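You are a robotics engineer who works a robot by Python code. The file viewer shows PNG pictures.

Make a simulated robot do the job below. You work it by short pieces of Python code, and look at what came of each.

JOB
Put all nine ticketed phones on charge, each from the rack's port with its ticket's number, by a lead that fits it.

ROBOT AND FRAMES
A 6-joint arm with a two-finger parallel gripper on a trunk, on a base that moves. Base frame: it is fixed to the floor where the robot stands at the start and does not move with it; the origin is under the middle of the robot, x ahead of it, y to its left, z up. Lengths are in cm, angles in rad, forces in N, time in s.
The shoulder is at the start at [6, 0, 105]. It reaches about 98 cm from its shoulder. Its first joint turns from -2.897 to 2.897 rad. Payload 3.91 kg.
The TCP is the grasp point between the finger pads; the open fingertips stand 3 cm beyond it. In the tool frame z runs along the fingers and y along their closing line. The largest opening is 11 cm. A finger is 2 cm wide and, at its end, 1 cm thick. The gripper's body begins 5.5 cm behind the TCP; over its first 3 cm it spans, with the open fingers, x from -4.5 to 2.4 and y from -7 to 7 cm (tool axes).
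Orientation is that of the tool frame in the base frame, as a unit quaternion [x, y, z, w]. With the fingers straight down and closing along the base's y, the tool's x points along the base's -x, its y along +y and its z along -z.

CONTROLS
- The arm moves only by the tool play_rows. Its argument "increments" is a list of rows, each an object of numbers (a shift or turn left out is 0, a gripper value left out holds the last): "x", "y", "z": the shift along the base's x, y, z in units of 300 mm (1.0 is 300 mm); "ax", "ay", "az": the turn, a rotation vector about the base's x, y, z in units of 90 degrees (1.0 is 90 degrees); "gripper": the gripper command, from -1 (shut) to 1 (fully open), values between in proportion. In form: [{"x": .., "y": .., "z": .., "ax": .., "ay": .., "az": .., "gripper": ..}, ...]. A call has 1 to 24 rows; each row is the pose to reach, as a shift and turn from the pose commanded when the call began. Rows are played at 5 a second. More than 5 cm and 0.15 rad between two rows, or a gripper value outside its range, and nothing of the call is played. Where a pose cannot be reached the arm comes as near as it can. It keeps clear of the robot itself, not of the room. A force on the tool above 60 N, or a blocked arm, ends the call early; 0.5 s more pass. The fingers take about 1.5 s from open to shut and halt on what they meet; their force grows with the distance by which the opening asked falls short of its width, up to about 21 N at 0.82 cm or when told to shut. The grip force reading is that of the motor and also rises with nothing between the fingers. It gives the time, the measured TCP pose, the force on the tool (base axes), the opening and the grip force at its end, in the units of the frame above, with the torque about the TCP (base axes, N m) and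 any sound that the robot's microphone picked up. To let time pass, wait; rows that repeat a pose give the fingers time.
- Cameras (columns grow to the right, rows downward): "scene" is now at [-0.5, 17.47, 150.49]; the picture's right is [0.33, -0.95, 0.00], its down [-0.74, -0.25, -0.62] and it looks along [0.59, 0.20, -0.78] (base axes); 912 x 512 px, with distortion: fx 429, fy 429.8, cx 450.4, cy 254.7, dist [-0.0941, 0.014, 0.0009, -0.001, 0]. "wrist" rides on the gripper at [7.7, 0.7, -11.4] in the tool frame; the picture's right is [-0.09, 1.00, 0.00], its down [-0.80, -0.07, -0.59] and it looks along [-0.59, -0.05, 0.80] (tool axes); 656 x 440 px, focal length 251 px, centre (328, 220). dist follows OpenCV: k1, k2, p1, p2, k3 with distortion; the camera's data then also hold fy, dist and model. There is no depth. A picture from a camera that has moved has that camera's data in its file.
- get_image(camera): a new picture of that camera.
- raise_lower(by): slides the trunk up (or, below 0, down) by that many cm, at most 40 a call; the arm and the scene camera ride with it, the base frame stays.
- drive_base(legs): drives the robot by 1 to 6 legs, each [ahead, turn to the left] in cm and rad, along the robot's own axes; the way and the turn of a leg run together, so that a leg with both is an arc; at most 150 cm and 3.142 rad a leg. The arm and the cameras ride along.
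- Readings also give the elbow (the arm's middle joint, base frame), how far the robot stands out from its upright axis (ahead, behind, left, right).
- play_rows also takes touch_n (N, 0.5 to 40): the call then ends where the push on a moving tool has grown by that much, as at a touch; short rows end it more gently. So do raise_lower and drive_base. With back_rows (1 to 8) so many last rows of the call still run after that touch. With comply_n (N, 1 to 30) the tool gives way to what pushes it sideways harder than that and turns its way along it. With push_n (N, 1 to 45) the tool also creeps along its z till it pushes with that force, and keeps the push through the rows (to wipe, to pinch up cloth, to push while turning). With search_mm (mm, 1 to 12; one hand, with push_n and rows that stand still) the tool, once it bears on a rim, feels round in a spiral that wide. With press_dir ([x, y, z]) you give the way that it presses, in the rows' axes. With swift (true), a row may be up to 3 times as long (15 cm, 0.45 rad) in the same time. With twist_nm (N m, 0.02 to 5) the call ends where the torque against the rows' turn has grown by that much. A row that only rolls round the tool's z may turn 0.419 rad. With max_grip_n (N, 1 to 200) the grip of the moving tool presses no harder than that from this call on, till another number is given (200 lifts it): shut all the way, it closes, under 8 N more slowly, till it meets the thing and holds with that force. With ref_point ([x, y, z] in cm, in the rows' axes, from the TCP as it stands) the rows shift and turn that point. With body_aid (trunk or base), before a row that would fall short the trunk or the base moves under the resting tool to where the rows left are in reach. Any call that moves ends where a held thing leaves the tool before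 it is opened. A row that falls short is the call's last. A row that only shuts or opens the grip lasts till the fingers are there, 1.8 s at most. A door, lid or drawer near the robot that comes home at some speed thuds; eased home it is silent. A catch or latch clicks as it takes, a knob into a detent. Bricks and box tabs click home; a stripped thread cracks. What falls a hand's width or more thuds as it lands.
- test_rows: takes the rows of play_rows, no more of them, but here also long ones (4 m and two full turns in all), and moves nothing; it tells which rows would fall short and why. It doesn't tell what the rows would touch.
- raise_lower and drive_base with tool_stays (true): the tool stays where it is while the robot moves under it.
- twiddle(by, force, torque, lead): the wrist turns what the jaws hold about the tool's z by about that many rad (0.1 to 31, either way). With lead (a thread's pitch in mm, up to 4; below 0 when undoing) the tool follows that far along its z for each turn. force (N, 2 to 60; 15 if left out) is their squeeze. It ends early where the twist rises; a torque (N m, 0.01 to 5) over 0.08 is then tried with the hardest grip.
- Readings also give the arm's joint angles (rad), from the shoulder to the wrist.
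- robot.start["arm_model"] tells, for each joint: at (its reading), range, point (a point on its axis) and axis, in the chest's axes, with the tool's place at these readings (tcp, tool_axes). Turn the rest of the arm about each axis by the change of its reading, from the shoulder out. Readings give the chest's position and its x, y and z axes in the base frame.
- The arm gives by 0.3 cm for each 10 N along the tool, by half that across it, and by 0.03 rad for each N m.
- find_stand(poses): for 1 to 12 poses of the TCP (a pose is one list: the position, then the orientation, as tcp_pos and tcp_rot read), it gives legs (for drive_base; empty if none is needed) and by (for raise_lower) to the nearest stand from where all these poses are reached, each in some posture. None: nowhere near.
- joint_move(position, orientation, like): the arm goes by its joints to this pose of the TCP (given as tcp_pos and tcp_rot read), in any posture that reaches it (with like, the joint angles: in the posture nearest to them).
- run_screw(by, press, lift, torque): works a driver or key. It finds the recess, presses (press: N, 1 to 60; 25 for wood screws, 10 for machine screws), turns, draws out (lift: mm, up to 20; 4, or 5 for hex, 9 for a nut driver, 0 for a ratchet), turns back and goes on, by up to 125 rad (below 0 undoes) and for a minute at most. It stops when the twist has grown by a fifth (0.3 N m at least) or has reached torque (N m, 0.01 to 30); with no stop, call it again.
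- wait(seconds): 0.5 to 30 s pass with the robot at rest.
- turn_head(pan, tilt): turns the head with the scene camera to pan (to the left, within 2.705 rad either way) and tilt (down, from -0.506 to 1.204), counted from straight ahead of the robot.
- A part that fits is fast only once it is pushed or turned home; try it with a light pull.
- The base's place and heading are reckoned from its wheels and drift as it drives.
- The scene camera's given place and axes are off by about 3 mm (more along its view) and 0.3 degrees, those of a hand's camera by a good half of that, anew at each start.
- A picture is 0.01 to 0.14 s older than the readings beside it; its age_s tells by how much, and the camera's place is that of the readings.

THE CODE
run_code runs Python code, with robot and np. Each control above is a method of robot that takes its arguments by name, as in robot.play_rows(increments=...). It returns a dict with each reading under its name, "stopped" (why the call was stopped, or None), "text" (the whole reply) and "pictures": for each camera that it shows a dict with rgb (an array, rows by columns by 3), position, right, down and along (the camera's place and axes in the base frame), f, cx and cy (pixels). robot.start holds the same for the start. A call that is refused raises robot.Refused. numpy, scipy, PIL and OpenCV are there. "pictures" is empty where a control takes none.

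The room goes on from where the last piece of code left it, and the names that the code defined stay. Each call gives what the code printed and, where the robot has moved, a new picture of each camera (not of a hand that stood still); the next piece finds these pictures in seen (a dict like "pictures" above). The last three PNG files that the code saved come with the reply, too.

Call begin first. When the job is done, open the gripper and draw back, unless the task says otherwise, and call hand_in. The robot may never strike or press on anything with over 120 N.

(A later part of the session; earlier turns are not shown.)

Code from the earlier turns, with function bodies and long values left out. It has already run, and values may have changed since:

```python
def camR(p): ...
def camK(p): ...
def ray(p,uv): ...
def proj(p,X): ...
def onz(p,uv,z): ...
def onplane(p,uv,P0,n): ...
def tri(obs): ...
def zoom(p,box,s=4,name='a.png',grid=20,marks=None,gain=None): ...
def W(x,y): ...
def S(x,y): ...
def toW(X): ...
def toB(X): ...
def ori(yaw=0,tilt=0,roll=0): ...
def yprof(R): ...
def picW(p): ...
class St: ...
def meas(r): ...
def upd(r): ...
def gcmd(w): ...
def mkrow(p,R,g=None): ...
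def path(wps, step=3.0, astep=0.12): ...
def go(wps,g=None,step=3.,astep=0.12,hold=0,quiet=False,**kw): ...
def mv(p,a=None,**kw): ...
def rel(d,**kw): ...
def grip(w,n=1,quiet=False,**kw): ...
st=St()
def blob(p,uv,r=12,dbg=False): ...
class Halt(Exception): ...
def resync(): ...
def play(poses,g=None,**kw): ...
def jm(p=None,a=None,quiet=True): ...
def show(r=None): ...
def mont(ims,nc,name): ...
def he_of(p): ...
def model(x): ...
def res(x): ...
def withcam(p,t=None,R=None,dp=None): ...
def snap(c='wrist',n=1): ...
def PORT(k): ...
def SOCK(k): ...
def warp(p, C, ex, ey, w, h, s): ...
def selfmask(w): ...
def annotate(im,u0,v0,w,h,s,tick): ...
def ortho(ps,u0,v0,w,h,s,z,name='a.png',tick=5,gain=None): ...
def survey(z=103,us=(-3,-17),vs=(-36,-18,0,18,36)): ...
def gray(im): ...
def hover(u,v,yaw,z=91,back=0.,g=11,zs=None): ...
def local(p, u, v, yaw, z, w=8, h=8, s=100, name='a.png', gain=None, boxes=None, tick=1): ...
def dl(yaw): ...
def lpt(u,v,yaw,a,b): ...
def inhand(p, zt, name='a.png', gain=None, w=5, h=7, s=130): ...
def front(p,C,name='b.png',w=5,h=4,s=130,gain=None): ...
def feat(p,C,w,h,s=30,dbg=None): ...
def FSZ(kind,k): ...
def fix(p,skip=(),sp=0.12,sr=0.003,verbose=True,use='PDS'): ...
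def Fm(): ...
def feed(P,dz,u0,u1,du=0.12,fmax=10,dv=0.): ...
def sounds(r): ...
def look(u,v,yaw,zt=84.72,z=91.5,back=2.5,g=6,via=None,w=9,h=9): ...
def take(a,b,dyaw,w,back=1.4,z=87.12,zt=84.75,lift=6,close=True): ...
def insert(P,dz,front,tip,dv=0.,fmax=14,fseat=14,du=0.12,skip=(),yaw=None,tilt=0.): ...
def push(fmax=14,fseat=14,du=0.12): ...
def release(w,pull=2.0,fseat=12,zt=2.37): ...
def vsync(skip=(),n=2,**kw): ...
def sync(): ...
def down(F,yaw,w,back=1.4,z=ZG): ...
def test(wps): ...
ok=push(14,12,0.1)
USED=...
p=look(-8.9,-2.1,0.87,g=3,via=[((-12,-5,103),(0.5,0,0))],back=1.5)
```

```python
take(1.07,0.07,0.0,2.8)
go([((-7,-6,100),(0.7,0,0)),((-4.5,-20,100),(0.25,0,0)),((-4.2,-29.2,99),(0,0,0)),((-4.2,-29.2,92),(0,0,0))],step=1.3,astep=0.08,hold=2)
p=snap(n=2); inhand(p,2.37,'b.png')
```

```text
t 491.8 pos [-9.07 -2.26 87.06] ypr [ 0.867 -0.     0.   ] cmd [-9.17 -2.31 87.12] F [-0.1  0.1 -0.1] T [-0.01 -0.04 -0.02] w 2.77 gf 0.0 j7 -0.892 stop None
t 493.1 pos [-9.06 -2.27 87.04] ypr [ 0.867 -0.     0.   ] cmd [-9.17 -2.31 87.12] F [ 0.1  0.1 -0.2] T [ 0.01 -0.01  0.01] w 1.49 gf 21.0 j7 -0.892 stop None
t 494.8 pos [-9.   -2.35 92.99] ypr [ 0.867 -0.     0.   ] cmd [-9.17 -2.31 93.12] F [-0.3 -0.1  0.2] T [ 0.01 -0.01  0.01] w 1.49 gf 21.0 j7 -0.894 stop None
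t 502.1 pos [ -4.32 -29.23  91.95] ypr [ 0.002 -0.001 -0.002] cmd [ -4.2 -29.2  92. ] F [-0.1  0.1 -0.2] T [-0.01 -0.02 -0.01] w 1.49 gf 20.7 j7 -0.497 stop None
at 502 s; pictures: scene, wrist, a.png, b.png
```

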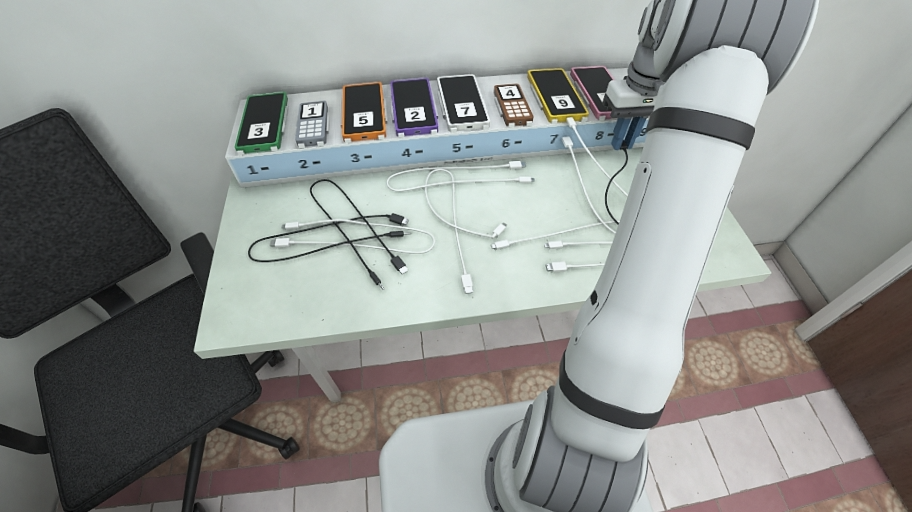

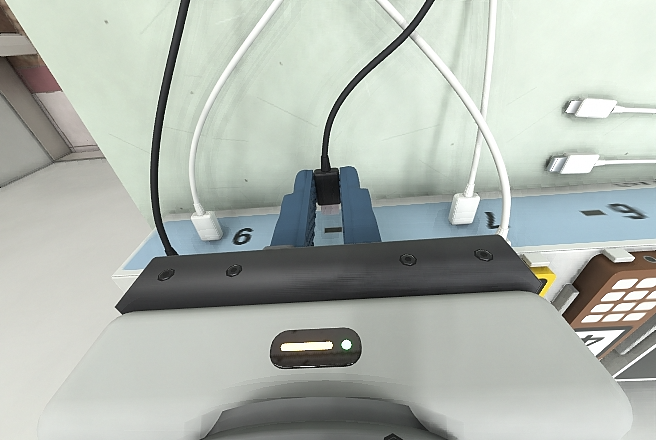

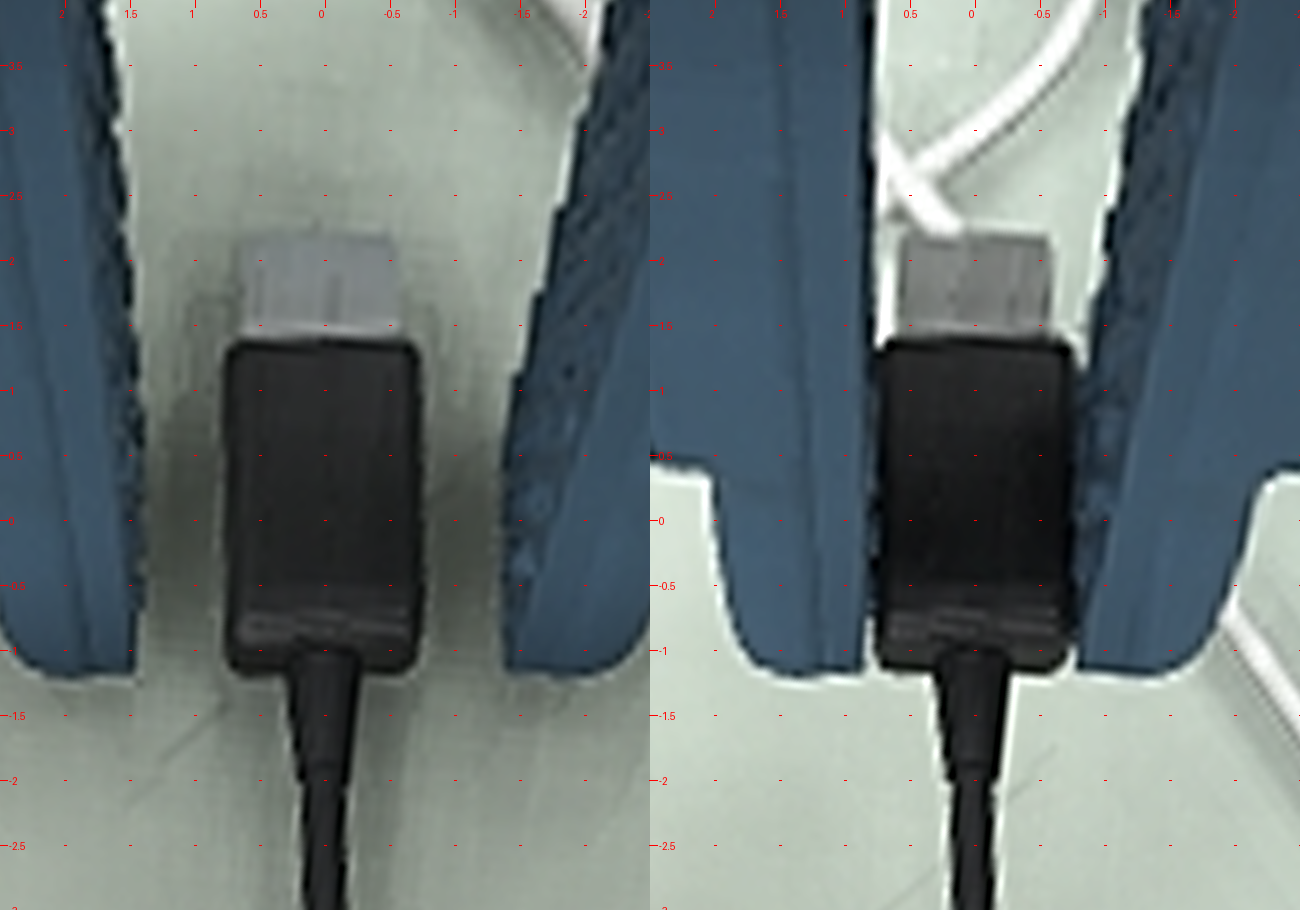

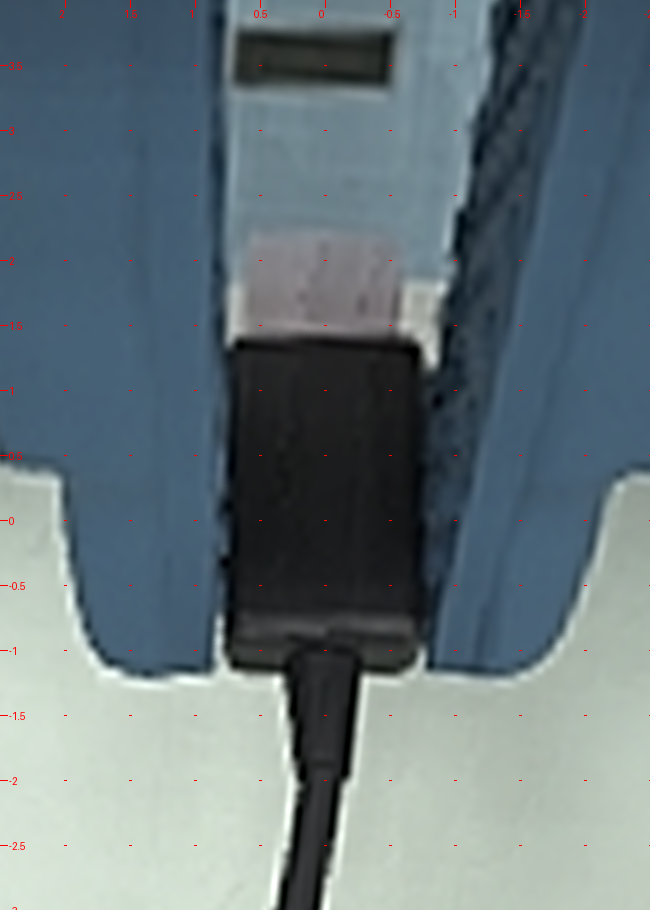

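```python
ok=insert(PORT(8),2.68,1.41,0.95,fseat=13)
if ok and release(2.7):
    USED+=[('P',8)]; sync()
    ps=survey(us=(-5,-21),vs=(-36,-18,0))
    ortho(ps,-15.5,-16,64,38,25,84.4,'a.png')
else: inhand(snap(n=2),2.37,'b.png')
```

```text
fix [-0.086 -0.018 -0.061] [-0.002  0.    -0.004] P6(-0.2,-0.1) D7(1.8,0.4) D9(-0.1,-0.1)
fix [-0.038  0.005  0.015] [-0.001  0.    -0.004] P6(-0.2,-0.1) D7(2.4,0.5) P8(-0.0,-0.1) D9(-0.1,-0.1)
gap 1.08 meas 0.99 F [ 0.1 -0.1 -0.2] dv 0.00 dz 2.68 w 1.49
gap 0.96 meas 0.89 F [ 0.4  0.3 -0. ] dv 0.00 dz 2.68 w 1.49
gap 0.84 meas 0.73 F [-1.1 -0.1 -1.4] dv 0.00 dz 2.68 w 1.49
gap 0.72 meas 0.64 F [-2.4  0.3 -0.5] dv 0.00 dz 2.65 w 1.49
gap 0.60 meas 0.48 F [-4.3  0.8 -1.7] dv 0.00 dz 2.65 w 1.49
gap 0.48 meas 0.46 F [-6.1  0.9  0.4] dv 0.01 dz 2.62 w 1.49
gap 0.36 meas 0.45 F [-6.5 -0.4  0.9] dv 0.02 dz 2.62 w 1.49
gap 0.24 meas 0.40 F [-8.4 -1.   0.8] dv 0.02 dz 2.64 w 1.49
gap 0.12 meas 0.27 F [-10.2  -0.6   0.8] dv 0.01 dz 2.65 w 1.49
gap -0.00 meas 0.23 F [-11.3   0.3   0.7] dv 0.01 dz 2.67 w 1.49
gap -0.12 meas -0.01 F [-8.9 -0.   0.3] dv 0.01 dz 2.67 w 1.49
gap -0.24 meas -0.10 F [-8.8  1.6  0.9] dv 0.01 dz 2.67 w 1.49 heard: snap
gap -0.36 meas -0.13 F [-10.   -0.7  -1.2] dv 0.03 dz 2.68 w 1.49
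gap -0.48 meas -0.14 F [-13.8  -0.5   0.6] dv 0.03 dz 2.66 w 1.49
pull test held: True -0.33/-0.14/-11.6 -0.18/-0.12/-6.8 -0.03/-0.11/-4.3 0.02/-0.11/-1.3 0.07/-0.11/-1.3 0.12/-0.09/2.1 0.02/-0.11/-0.5 -0.08/-0.11/-3.7 -0.18/-0.12/-5.9 -0.28/-0.12/-7.7 -0.38/-0.14/-10.5 -0.48/-0.14/-13.0 -0.36/-0.14/-10.9 -0.24/-0.14/-8.2 -0.12/-0.11/-4.0 -0.06/-0.11/-3.5 -0.00/-0.11/-1.0
t 536.2 pos [ -2.21 -29.12 103.07] ypr [-0.006 -0.004  0.001] cmd [ -2.42 -29.18 103.  ] F [ 0.9 -0.4 -0.6] T [-0.01  0.02  0.01] w 2.69 gf 0.0 j7 -0.473 stop None
at 546 s; pictures: scene, wrist, b.png, a.png
```

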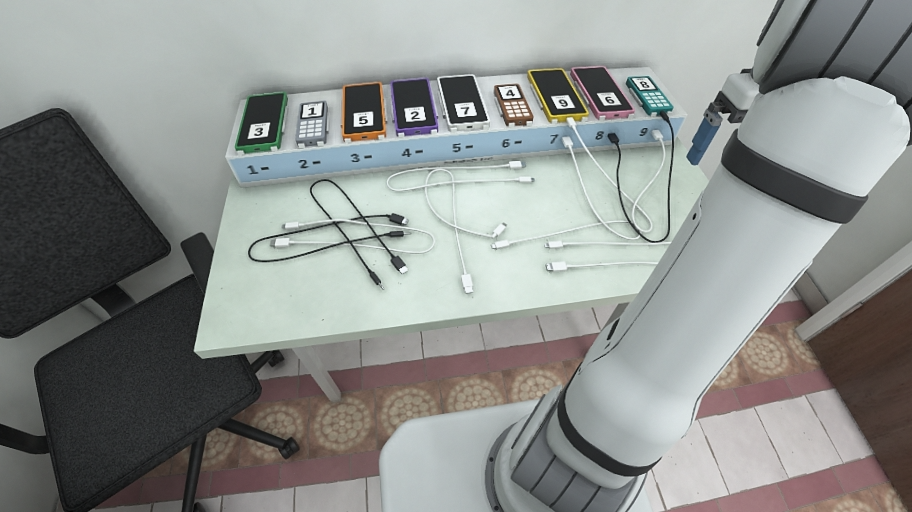

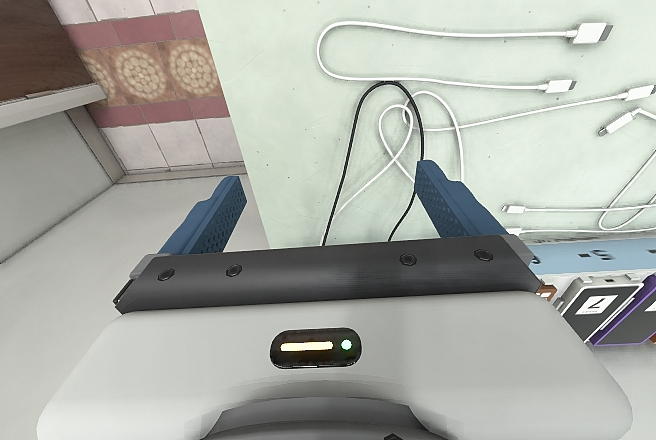

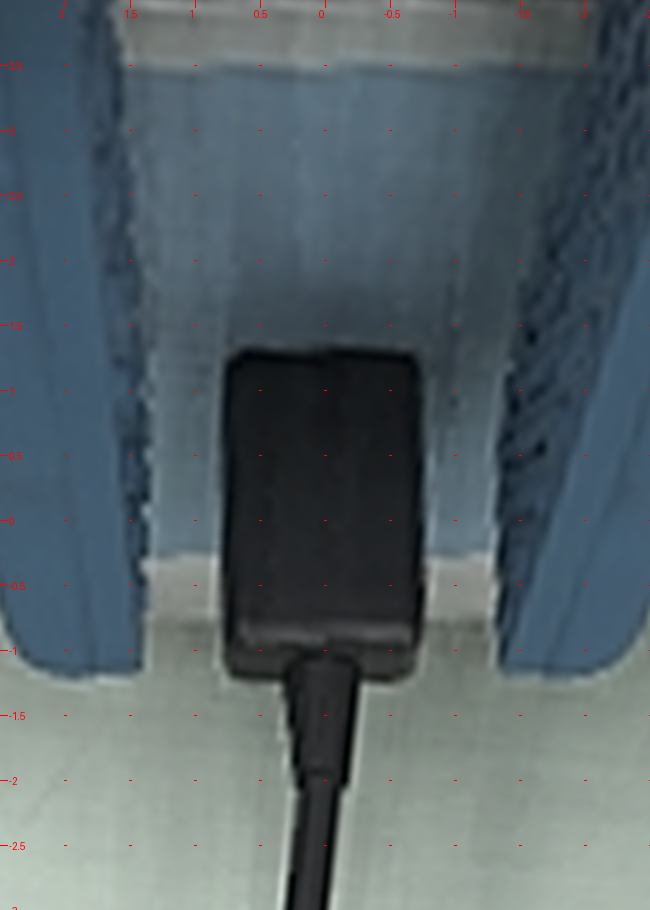

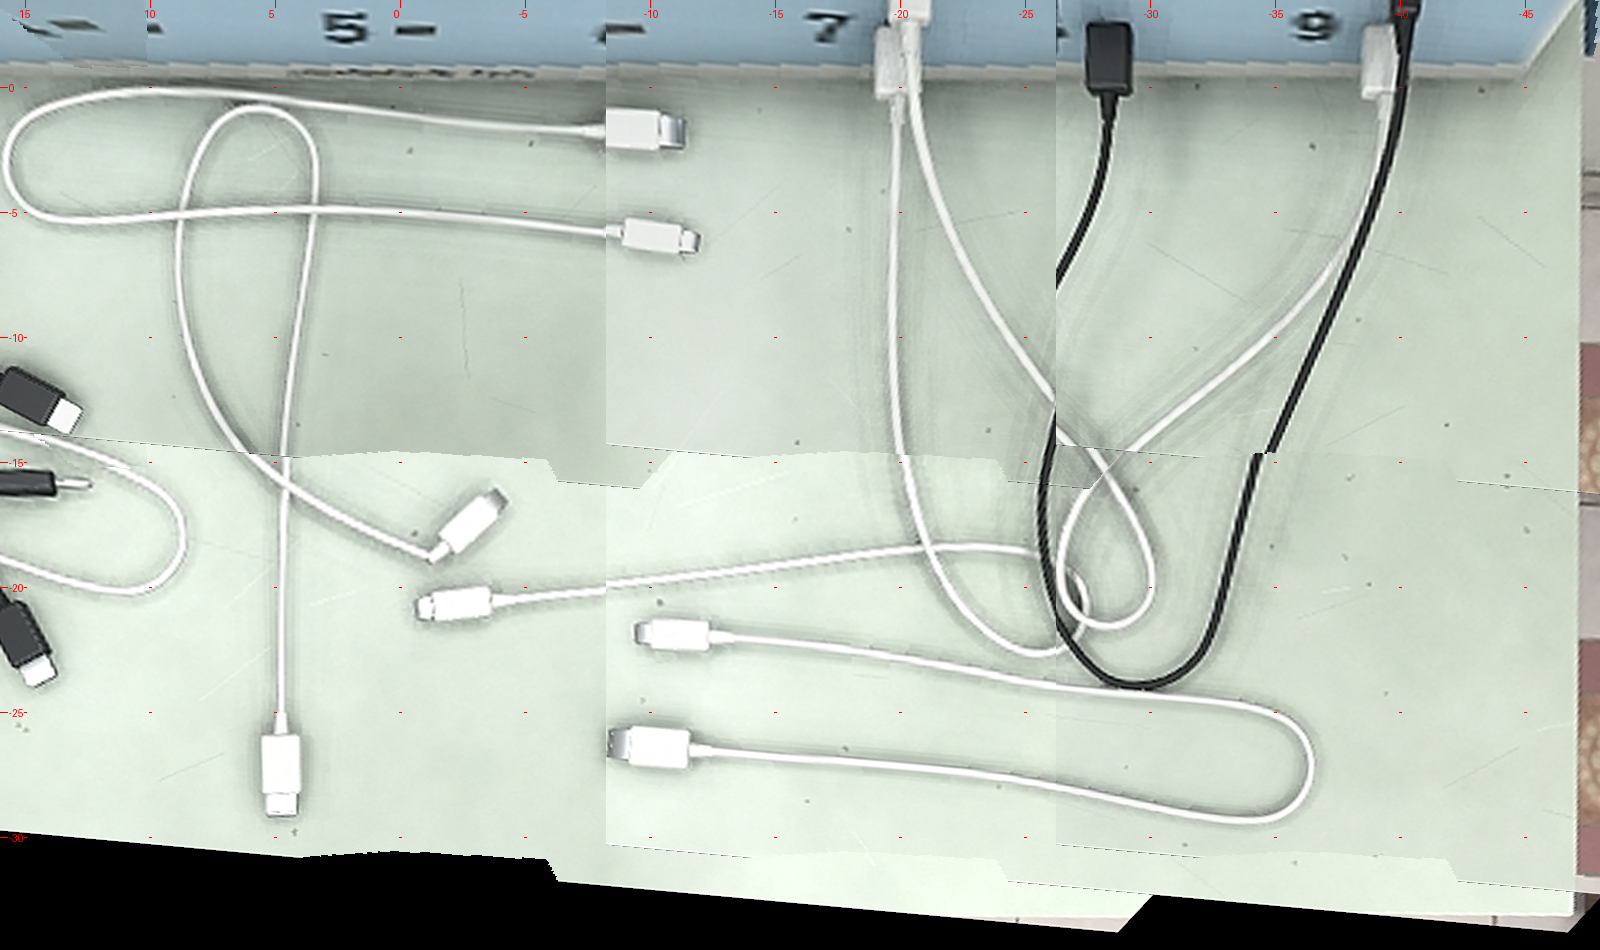

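```python
p=look(-21.9,-11.1,1.53,zt=84.63,g=3,via=[((-20,-12,103),(1.0,0,0))],back=2)
```

```text
at 550 s; pictures: scene, wrist, a.png
```

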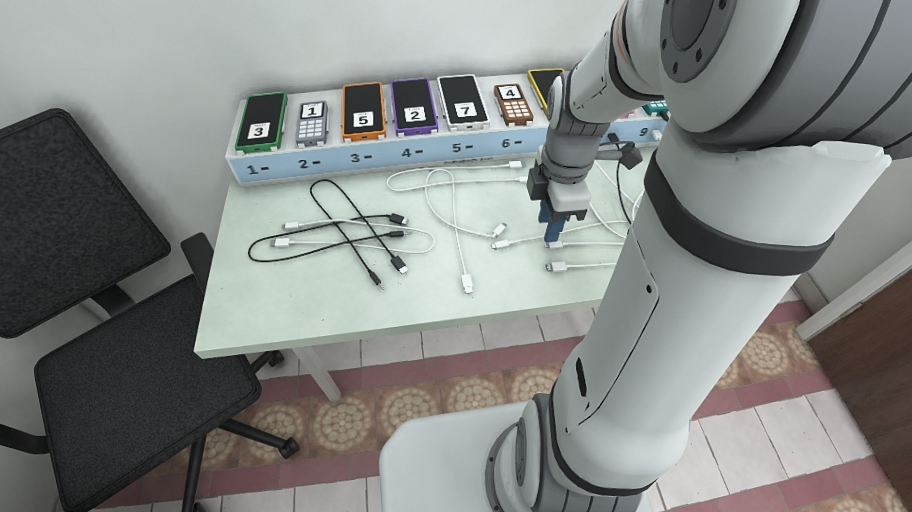

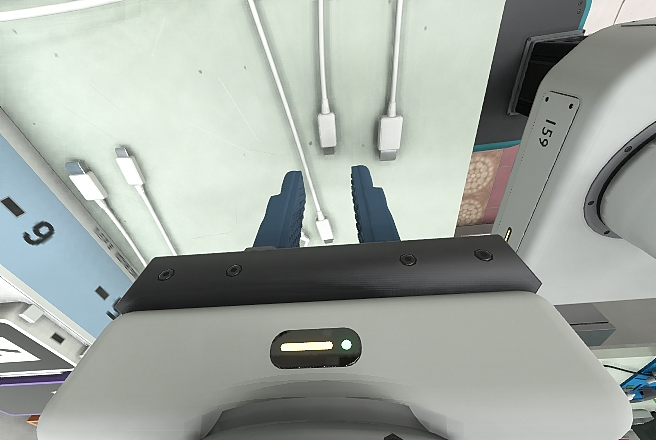

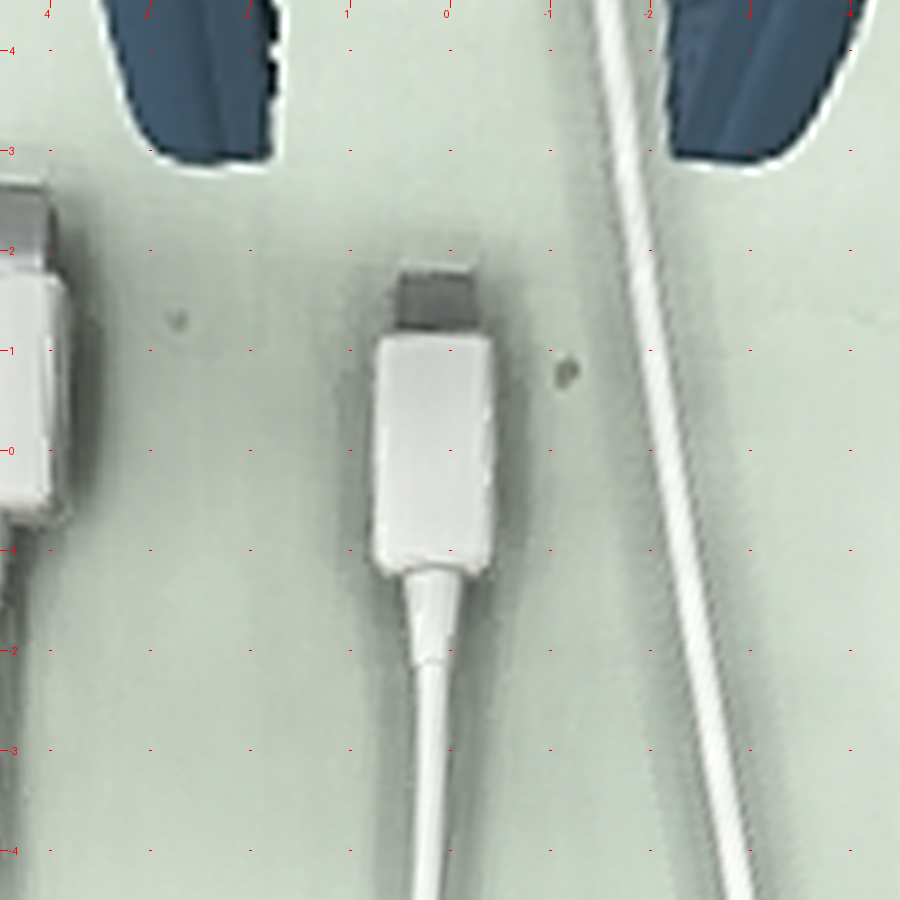

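```python
take(1.19,0.2,-0.01,1.85,back=1.45,z=87.1,zt=84.63,lift=8)
go([((-15,-13,101),(1.0,0,0)),((-7,-22,101),(0.35,0,0)),((-4,-29.2,99),(0,0,0))],step=1.3,astep=0.08,hold=2)
p=snap(n=2); inhand(p,2.47,'b.png')
```

```text
t 555.0 pos [-22.11 -11.4   87.26] ypr [ 1.52 -0.    0.  ] cmd [-22.12 -11.35  87.1 ] F [-0.2 -0.1 -0.1] T [ 0.02  0.01 -0.01] w 1.87 gf 0.1 j7 -1.815 stop None
t 556.3 pos [-22.11 -11.4   87.25] ypr [ 1.52   0.001 -0.002] cmd [-22.12 -11.35  87.1 ] F [ 0.4 -0.1 -0.1] T [ 0.    0.   -0.01] w 1.14 gf 20.7 j7 -1.815 stop None
t 558.4 pos [-22.1  -11.35  95.  ] ypr [ 1.52 -0.    0.  ] cmd [-22.12 -11.35  95.1 ] F [-0.1  0.1  0.2] T [-0.01  0.01 -0.01] w 1.14 gf 20.7 j7 -1.815 stop None
t 564.3 pos [ -3.95 -29.27  99.04] ypr [ 0.002 -0.003 -0.001] cmd [ -4.  -29.2  99. ] F [ 0.1 -0.  -0. ] T [-0.01 -0.02  0.03] w 1.14 gf 20.8 j7 -0.494 stop None
at 564 s; pictures: scene, wrist, a.png, b.png
```

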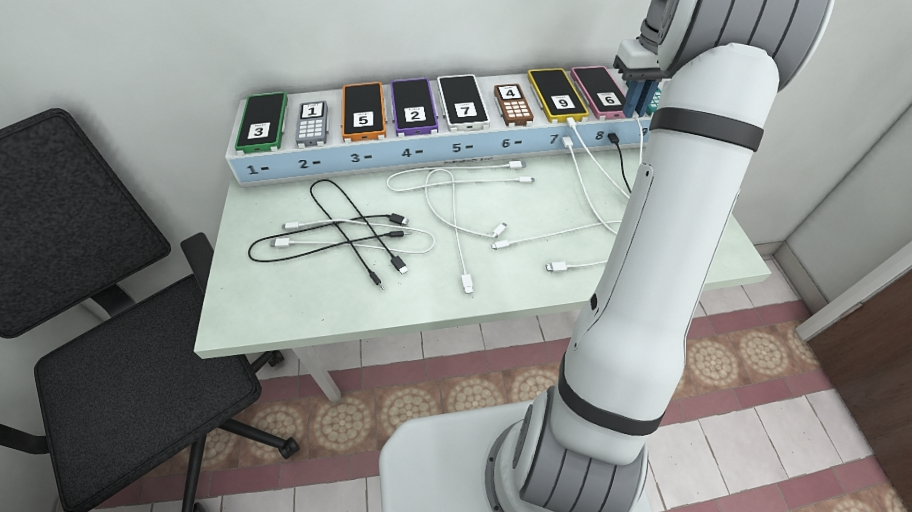

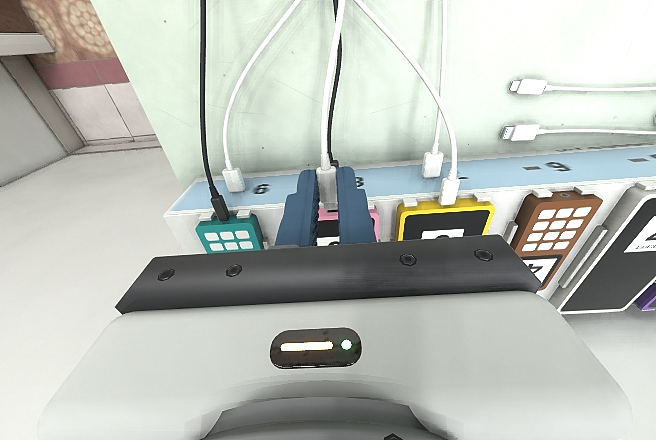

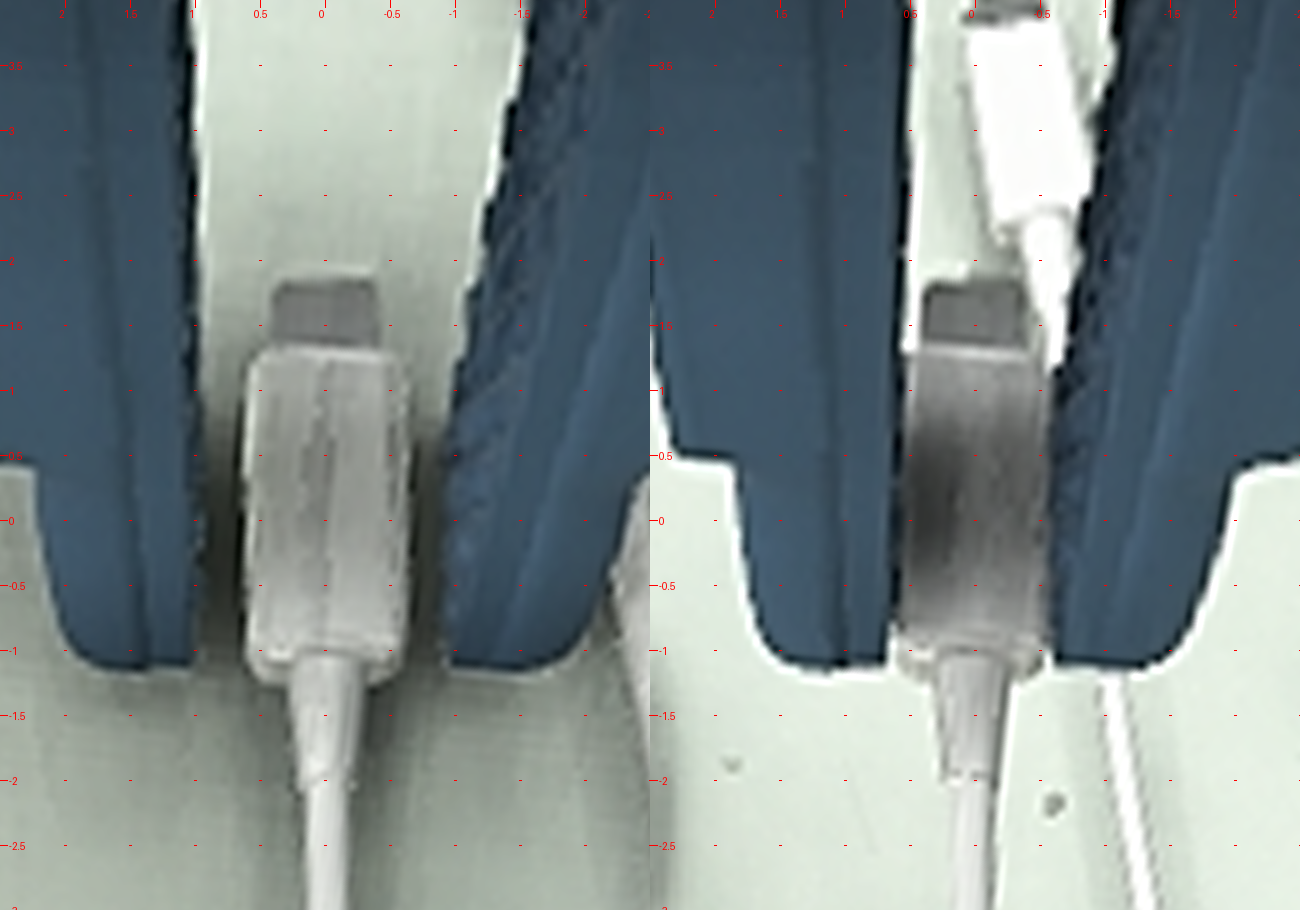

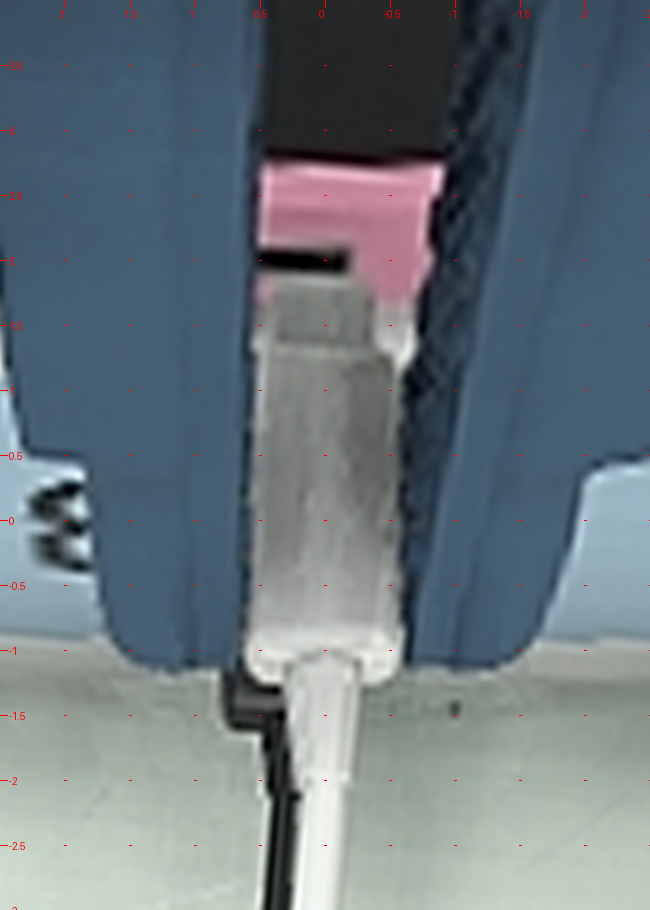

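```python
ok=insert(SOCK(8),2.78,1.36,0.7,fmax=12.5,fseat=12,du=0.1)
if ok and release(2.3,fseat=10,zt=2.47):
    USED+=[('S',8)]; sync()
    ps=survey(us=(-5,-21),vs=(-36,-18,0))
    ortho(ps,-15.5,-16,64,38,25,84.4,'a.png')
else: mont([inhand(q,2.47,None) for q in (st.q0,snap(n=2))],3,'a.png')
```

```text
fix [ 0.001 -0.042 -0.031] [ 0.     0.    -0.001] P6(-0.4,0.2) D6(0.2,-0.2) S8(0.0,0.1) D9(-0.0,-0.1)
fix [-0.076 -0.027 -0.033] [ 0.002  0.002 -0.001] P6(-0.3,0.2) D6(0.3,-0.1) S8(-0.1,-0.0) D9(0.0,-0.2)
gap 0.85 meas 0.72 F [-0.1 -0.3  0.2] dv 0.00 dz 2.78 w 1.14
gap 0.75 meas 0.74 F [-0.1  0.2 -0.3] dv 0.00 dz 2.78 w 1.14
gap 0.65 meas 0.50 F [-0.5 -0.  -1.1] dv 0.00 dz 2.78 w 1.14
gap 0.55 meas 0.56 F [-1.9  0.2 -1.2] dv 0.00 dz 2.76 w 1.14
gap 0.45 meas 0.51 F [-2.3  0.2 -0.4] dv 0.00 dz 2.74 w 1.14
gap 0.35 meas 0.46 F [-2.8 -1.  -0.1] dv 0.00 dz 2.74 w 1.14
gap 0.25 meas 0.30 F [-5.5  0.9  0.1] dv -0.01 dz 2.74 w 1.14
gap 0.15 meas 0.30 F [-6.7 -0.1 -0.9] dv -0.00 dz 2.74 w 1.14
gap 0.05 meas 0.26 F [-8.1  0.8 -0.1] dv -0.00 dz 2.72 w 1.14
gap -0.05 meas 0.24 F [-8.8 -1.4 -0.3] dv 0.01 dz 2.72 w 1.14
gap -0.15 meas 0.15 F [-10.3  -1.   -0.2] dv -0.01 dz 2.72 w 1.14
gap -0.25 meas -0.05 F [-8.1 -0.4 -0.4] dv -0.02 dz 2.72 w 1.14 heard: snap
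gap -0.35 meas -0.19 F [-9.1 -0.5 -0.5] dv -0.02 dz 2.72 w 1.14
gap -0.45 meas -0.19 F [-11.1   0.8  -1.3] dv -0.02 dz 2.72 w 1.14
gap -0.55 meas -0.20 F [-13.8  -0.4  -1.3] dv -0.01 dz 2.70 w 1.14
pull test held: True -0.40/-0.11/-8.5 -0.25/-0.10/-6.2 -0.10/-0.08/-1.5 -0.05/-0.08/-0.5 -0.00/-0.03/1.4 0.05/-0.03/1.9 0.10/0.02/2.6 -0.00/0.02/0.0 -0.10/-0.06/-1.8 -0.20/-0.06/-2.9 -0.30/-0.07/-5.2 -0.40/-0.24/-8.2 -0.50/-0.25/-11.2 -0.38/-0.24/-8.1 -0.26/-0.23/-6.0 -0.20/-0.22/-3.0 -0.14/-0.22/-2.9 -0.08/-0.21/-1.1
t 600.1 pos [ -1.83 -29.13 102.94] ypr [-0.004 -0.     0.   ] cmd [ -1.88 -29.21 103.  ] F [ 0.7  0.3 -0.2] T [ 0.02 -0.01 -0.03] w 2.31 gf 0.0 j7 -0.468 stop None
at 609 s; pictures: scene, wrist, b.png, a.png
```

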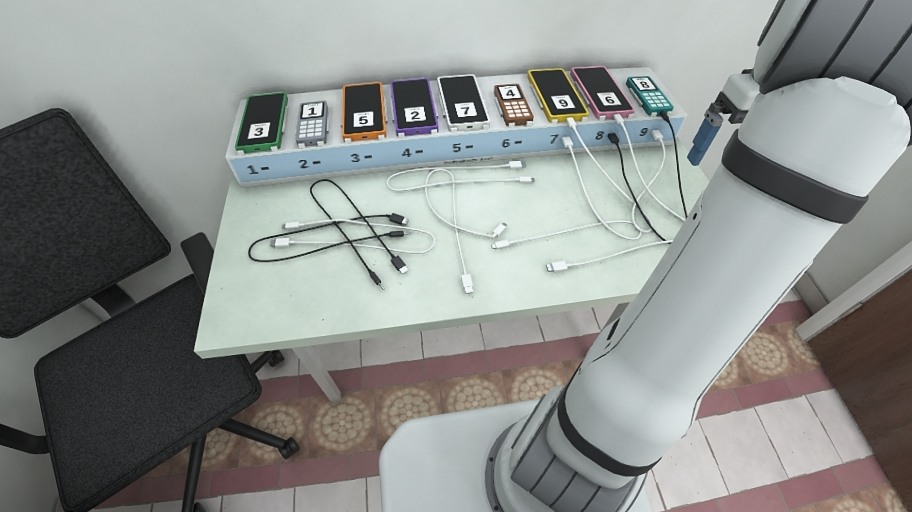

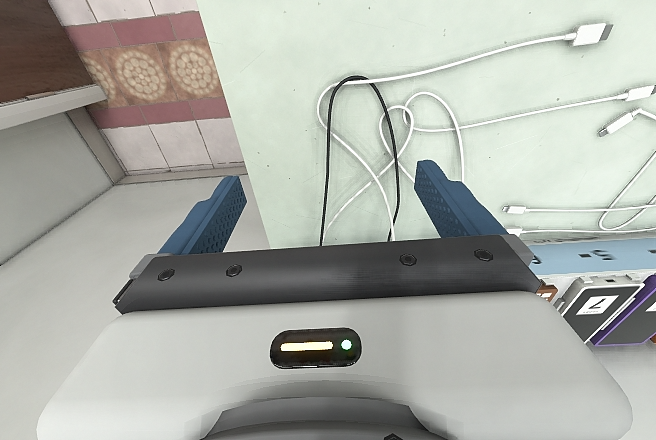

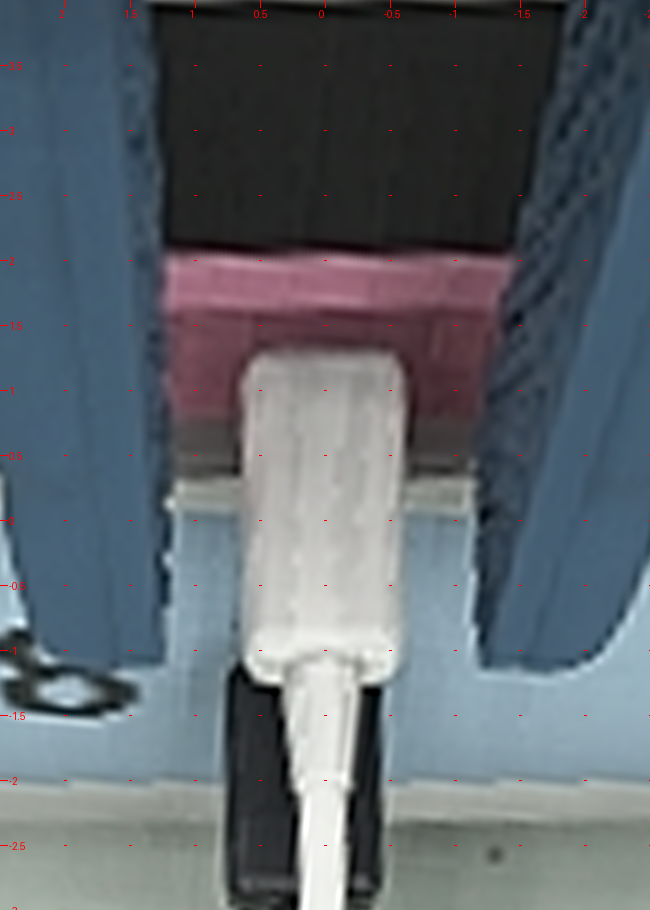

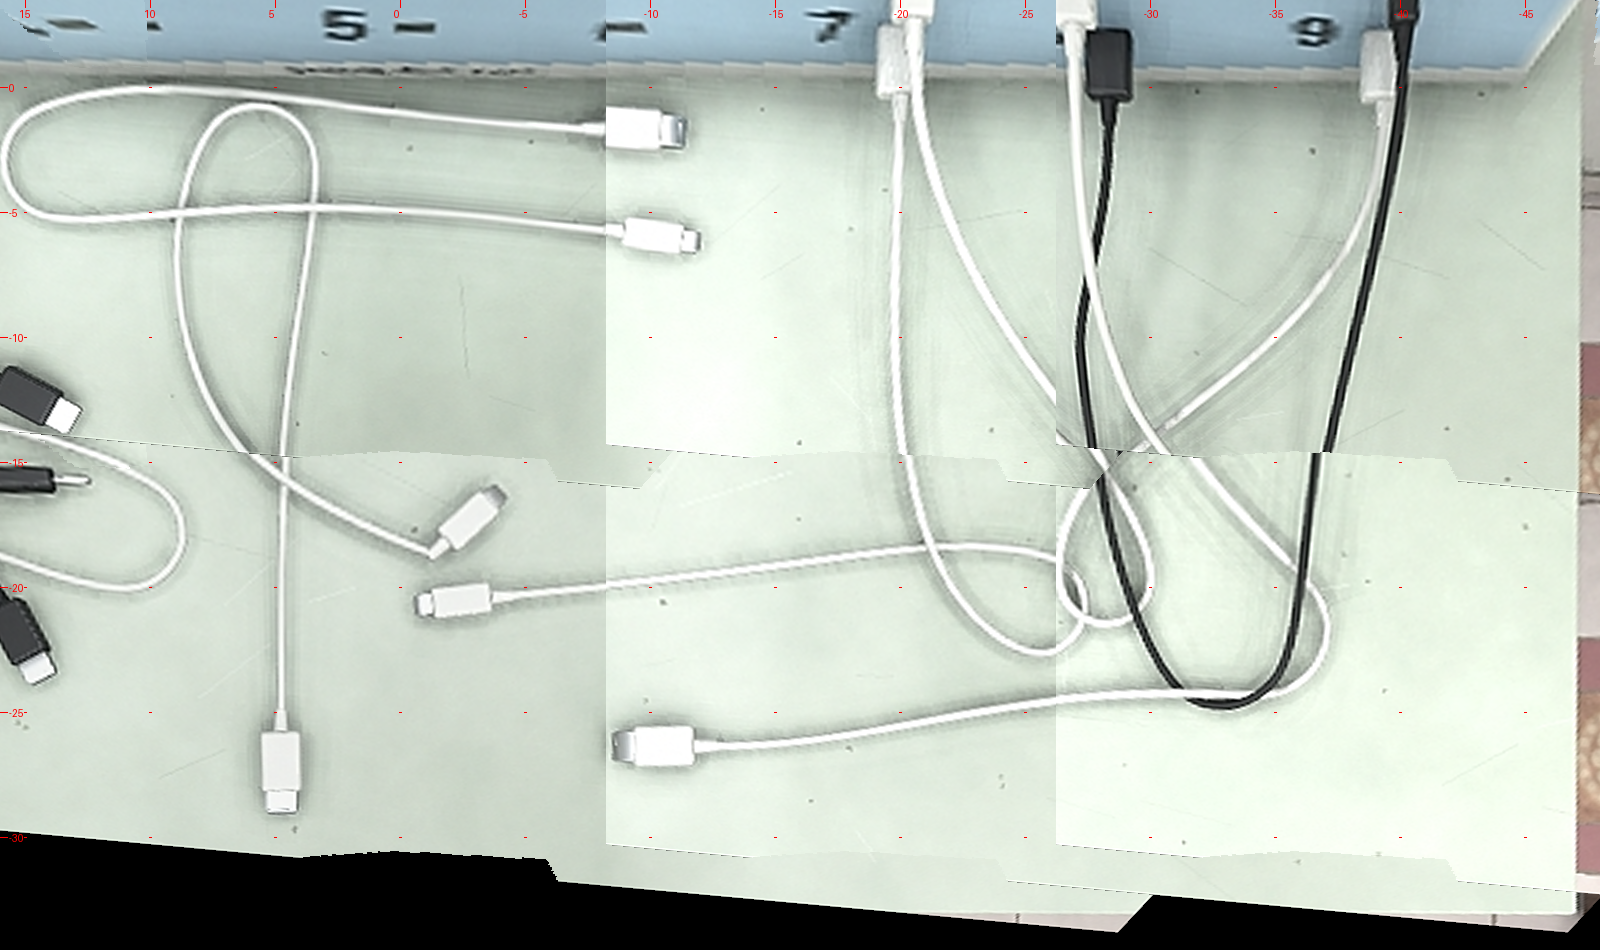

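```python
p=look(-10.8,33,1.52,zt=84.63,g=3,via=[((-14,25,103),(1.0,0,0))],back=2)
```

```text
at 615 s; pictures: scene, wrist, a.png
```

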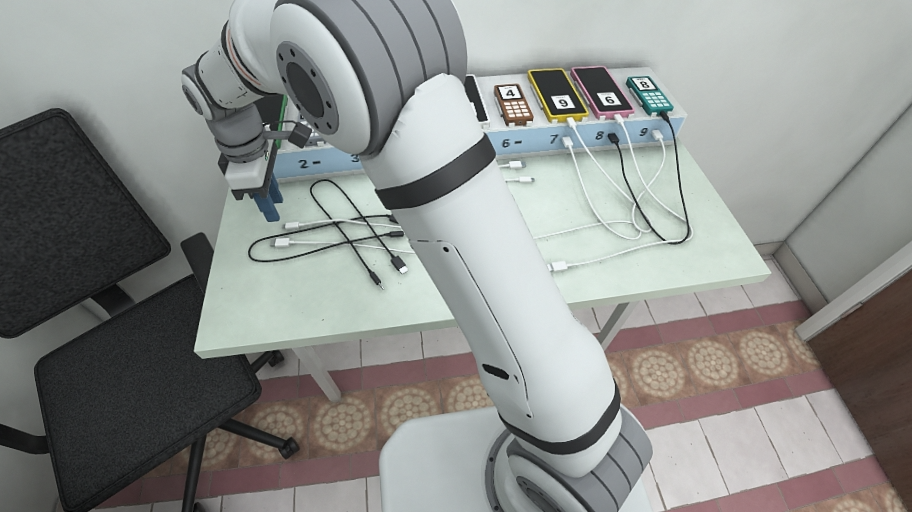

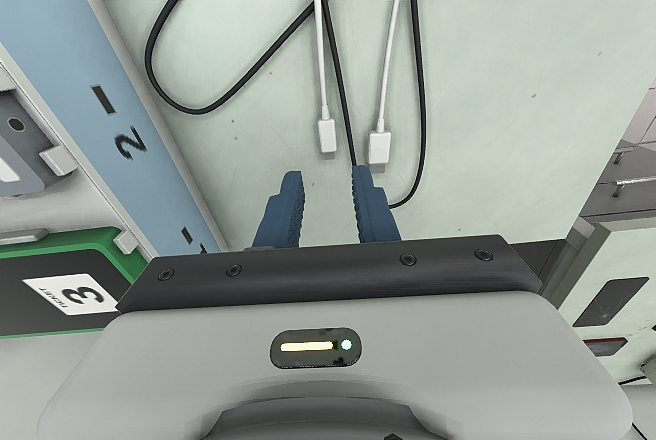

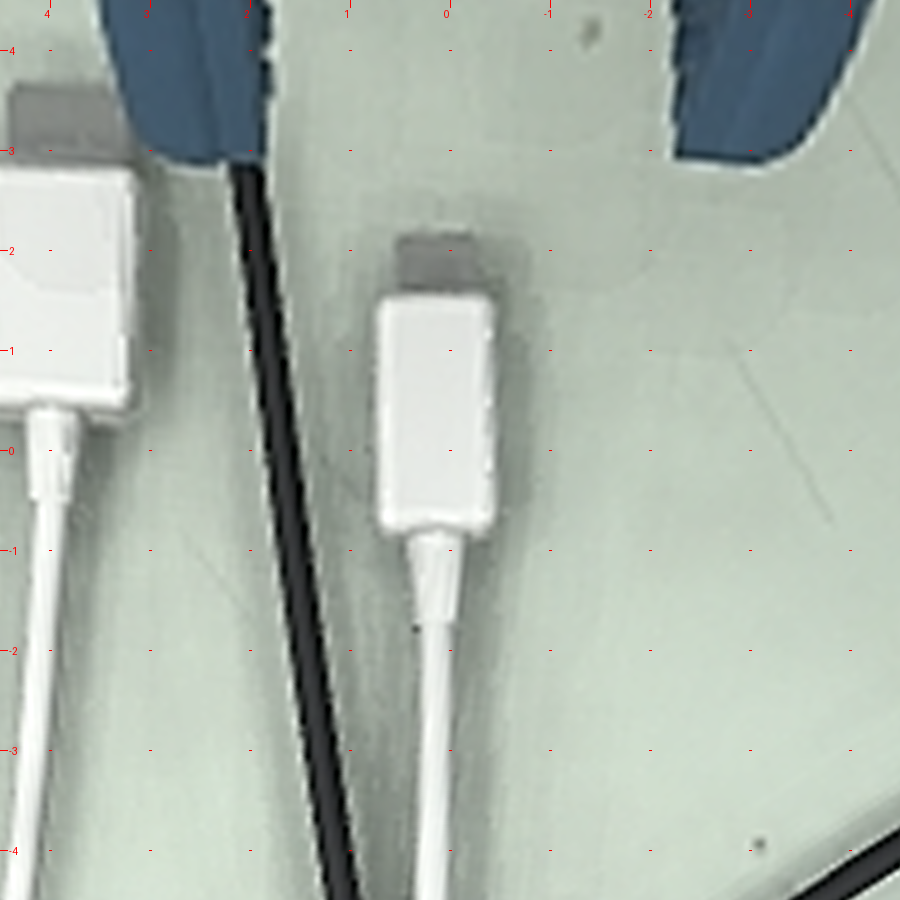

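```python
def park(wps,w=2.2,zend=87.2,up=9):
    p,a=wps[-1]
    go(list(wps)+[((p[0],p[1],zend+0.5),a)],step=1.0,astep=0.07,quiet=True)
    mv((p[0],p[1],zend),step=0.3,hold=3)
    grip(w,n=3,quiet=True); rel((0,0,up),step=1.5,quiet=True)
def top(u,v,z=101,w=40,h=28,name='a.png',s=40,yaw=0):
    mv((st.p[0],st.p[1],max(st.p[2],z)),quiet=True)
    mv((u+2,v,z),(yaw,0,0),g=11,hold=3,quiet=True,step=4)
    p=snap(n=2); ortho([p],u,v,w,h,s,84.6,name,tick=2); return p
take(1.56,-0.12,0.0,1.85,back=0.3,z=87.15,zt=84.63,lift=4)
park([((-17,32.5,91),(2.0,0,0)),((-24,28.5,90),(2.5,0,0))])
p=top(-15,27)
```

```text
t 619.4 pos [-10.6   34.43  87.77] ypr [ 1.523 -0.001  0.002] cmd [-10.6   34.43  87.77] F [0.5 0.6 1.7] T [-0.01  0.01  0.03] w 1.85 gf 0.3 j7 -0.864 stop stopped in row 11: the force on the tool changed by as much as was asked; the commanded pose now lies on the row's line, as far along as the tool got
    stopped in row 11: the force on the tool changed by as much as was asked; the commanded pose now lies on the row's line, as far along as the tool got
t 620.1 pos [-10.5   34.36  89.81] ypr [ 1.523 -0.001  0.002] cmd [-10.6   34.43  89.77] F [ 1.   0.2 -0.4] T [-0.02  0.    0.01] w 1.85 gf 0.1 j7 -0.864 stop None
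Traceback (most recent call last):
  File "code55", line 11, in <module>
    take(1.56,-0.12,0.0,1.85,back=0.3,z=87.15,zt=84.63,lift=4)
    ~~~~^^^^^^^^^^^^^^^^^^^^^^^^^^^^^^^^^^^^^^^^^^^^^^^^^^^^^^
  File "code32", line 7, in down
    if r['stopped']: rel((0,0,2)); raise Halt('touched on the way down')
                                   ^^^^^^^^^^^^^^^^^^^^^^^^^^^^^^^^^^^^^
Halt: touched on the way down
at 620 s; pictures: scene, wrist
```

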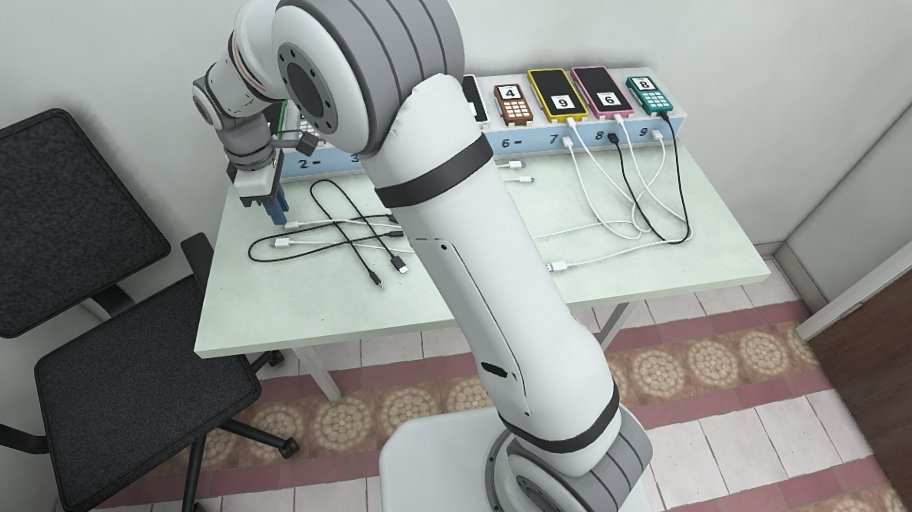

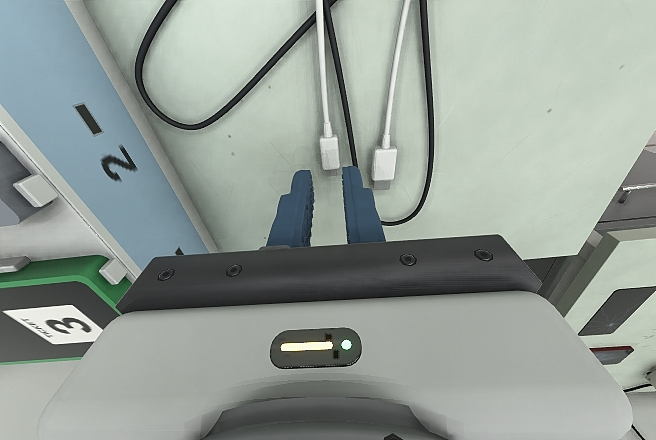

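```python
mv((st.p[0],st.p[1],88.3),step=0.5,hold=3)
p=snap(n=2); inhand(p,88.3-84.63)
```

```text
t 621.3 pos [-10.48  34.3   88.14] ypr [ 1.523 -0.001  0.002] cmd [-10.6   34.43  88.3 ] F [ 0.1  0.1 -0.1] T [-0.01 -0.01  0.  ] w 1.85 gf 0.0 j7 -0.864 stop None
at 621 s; pictures: scene, wrist, a.png
```

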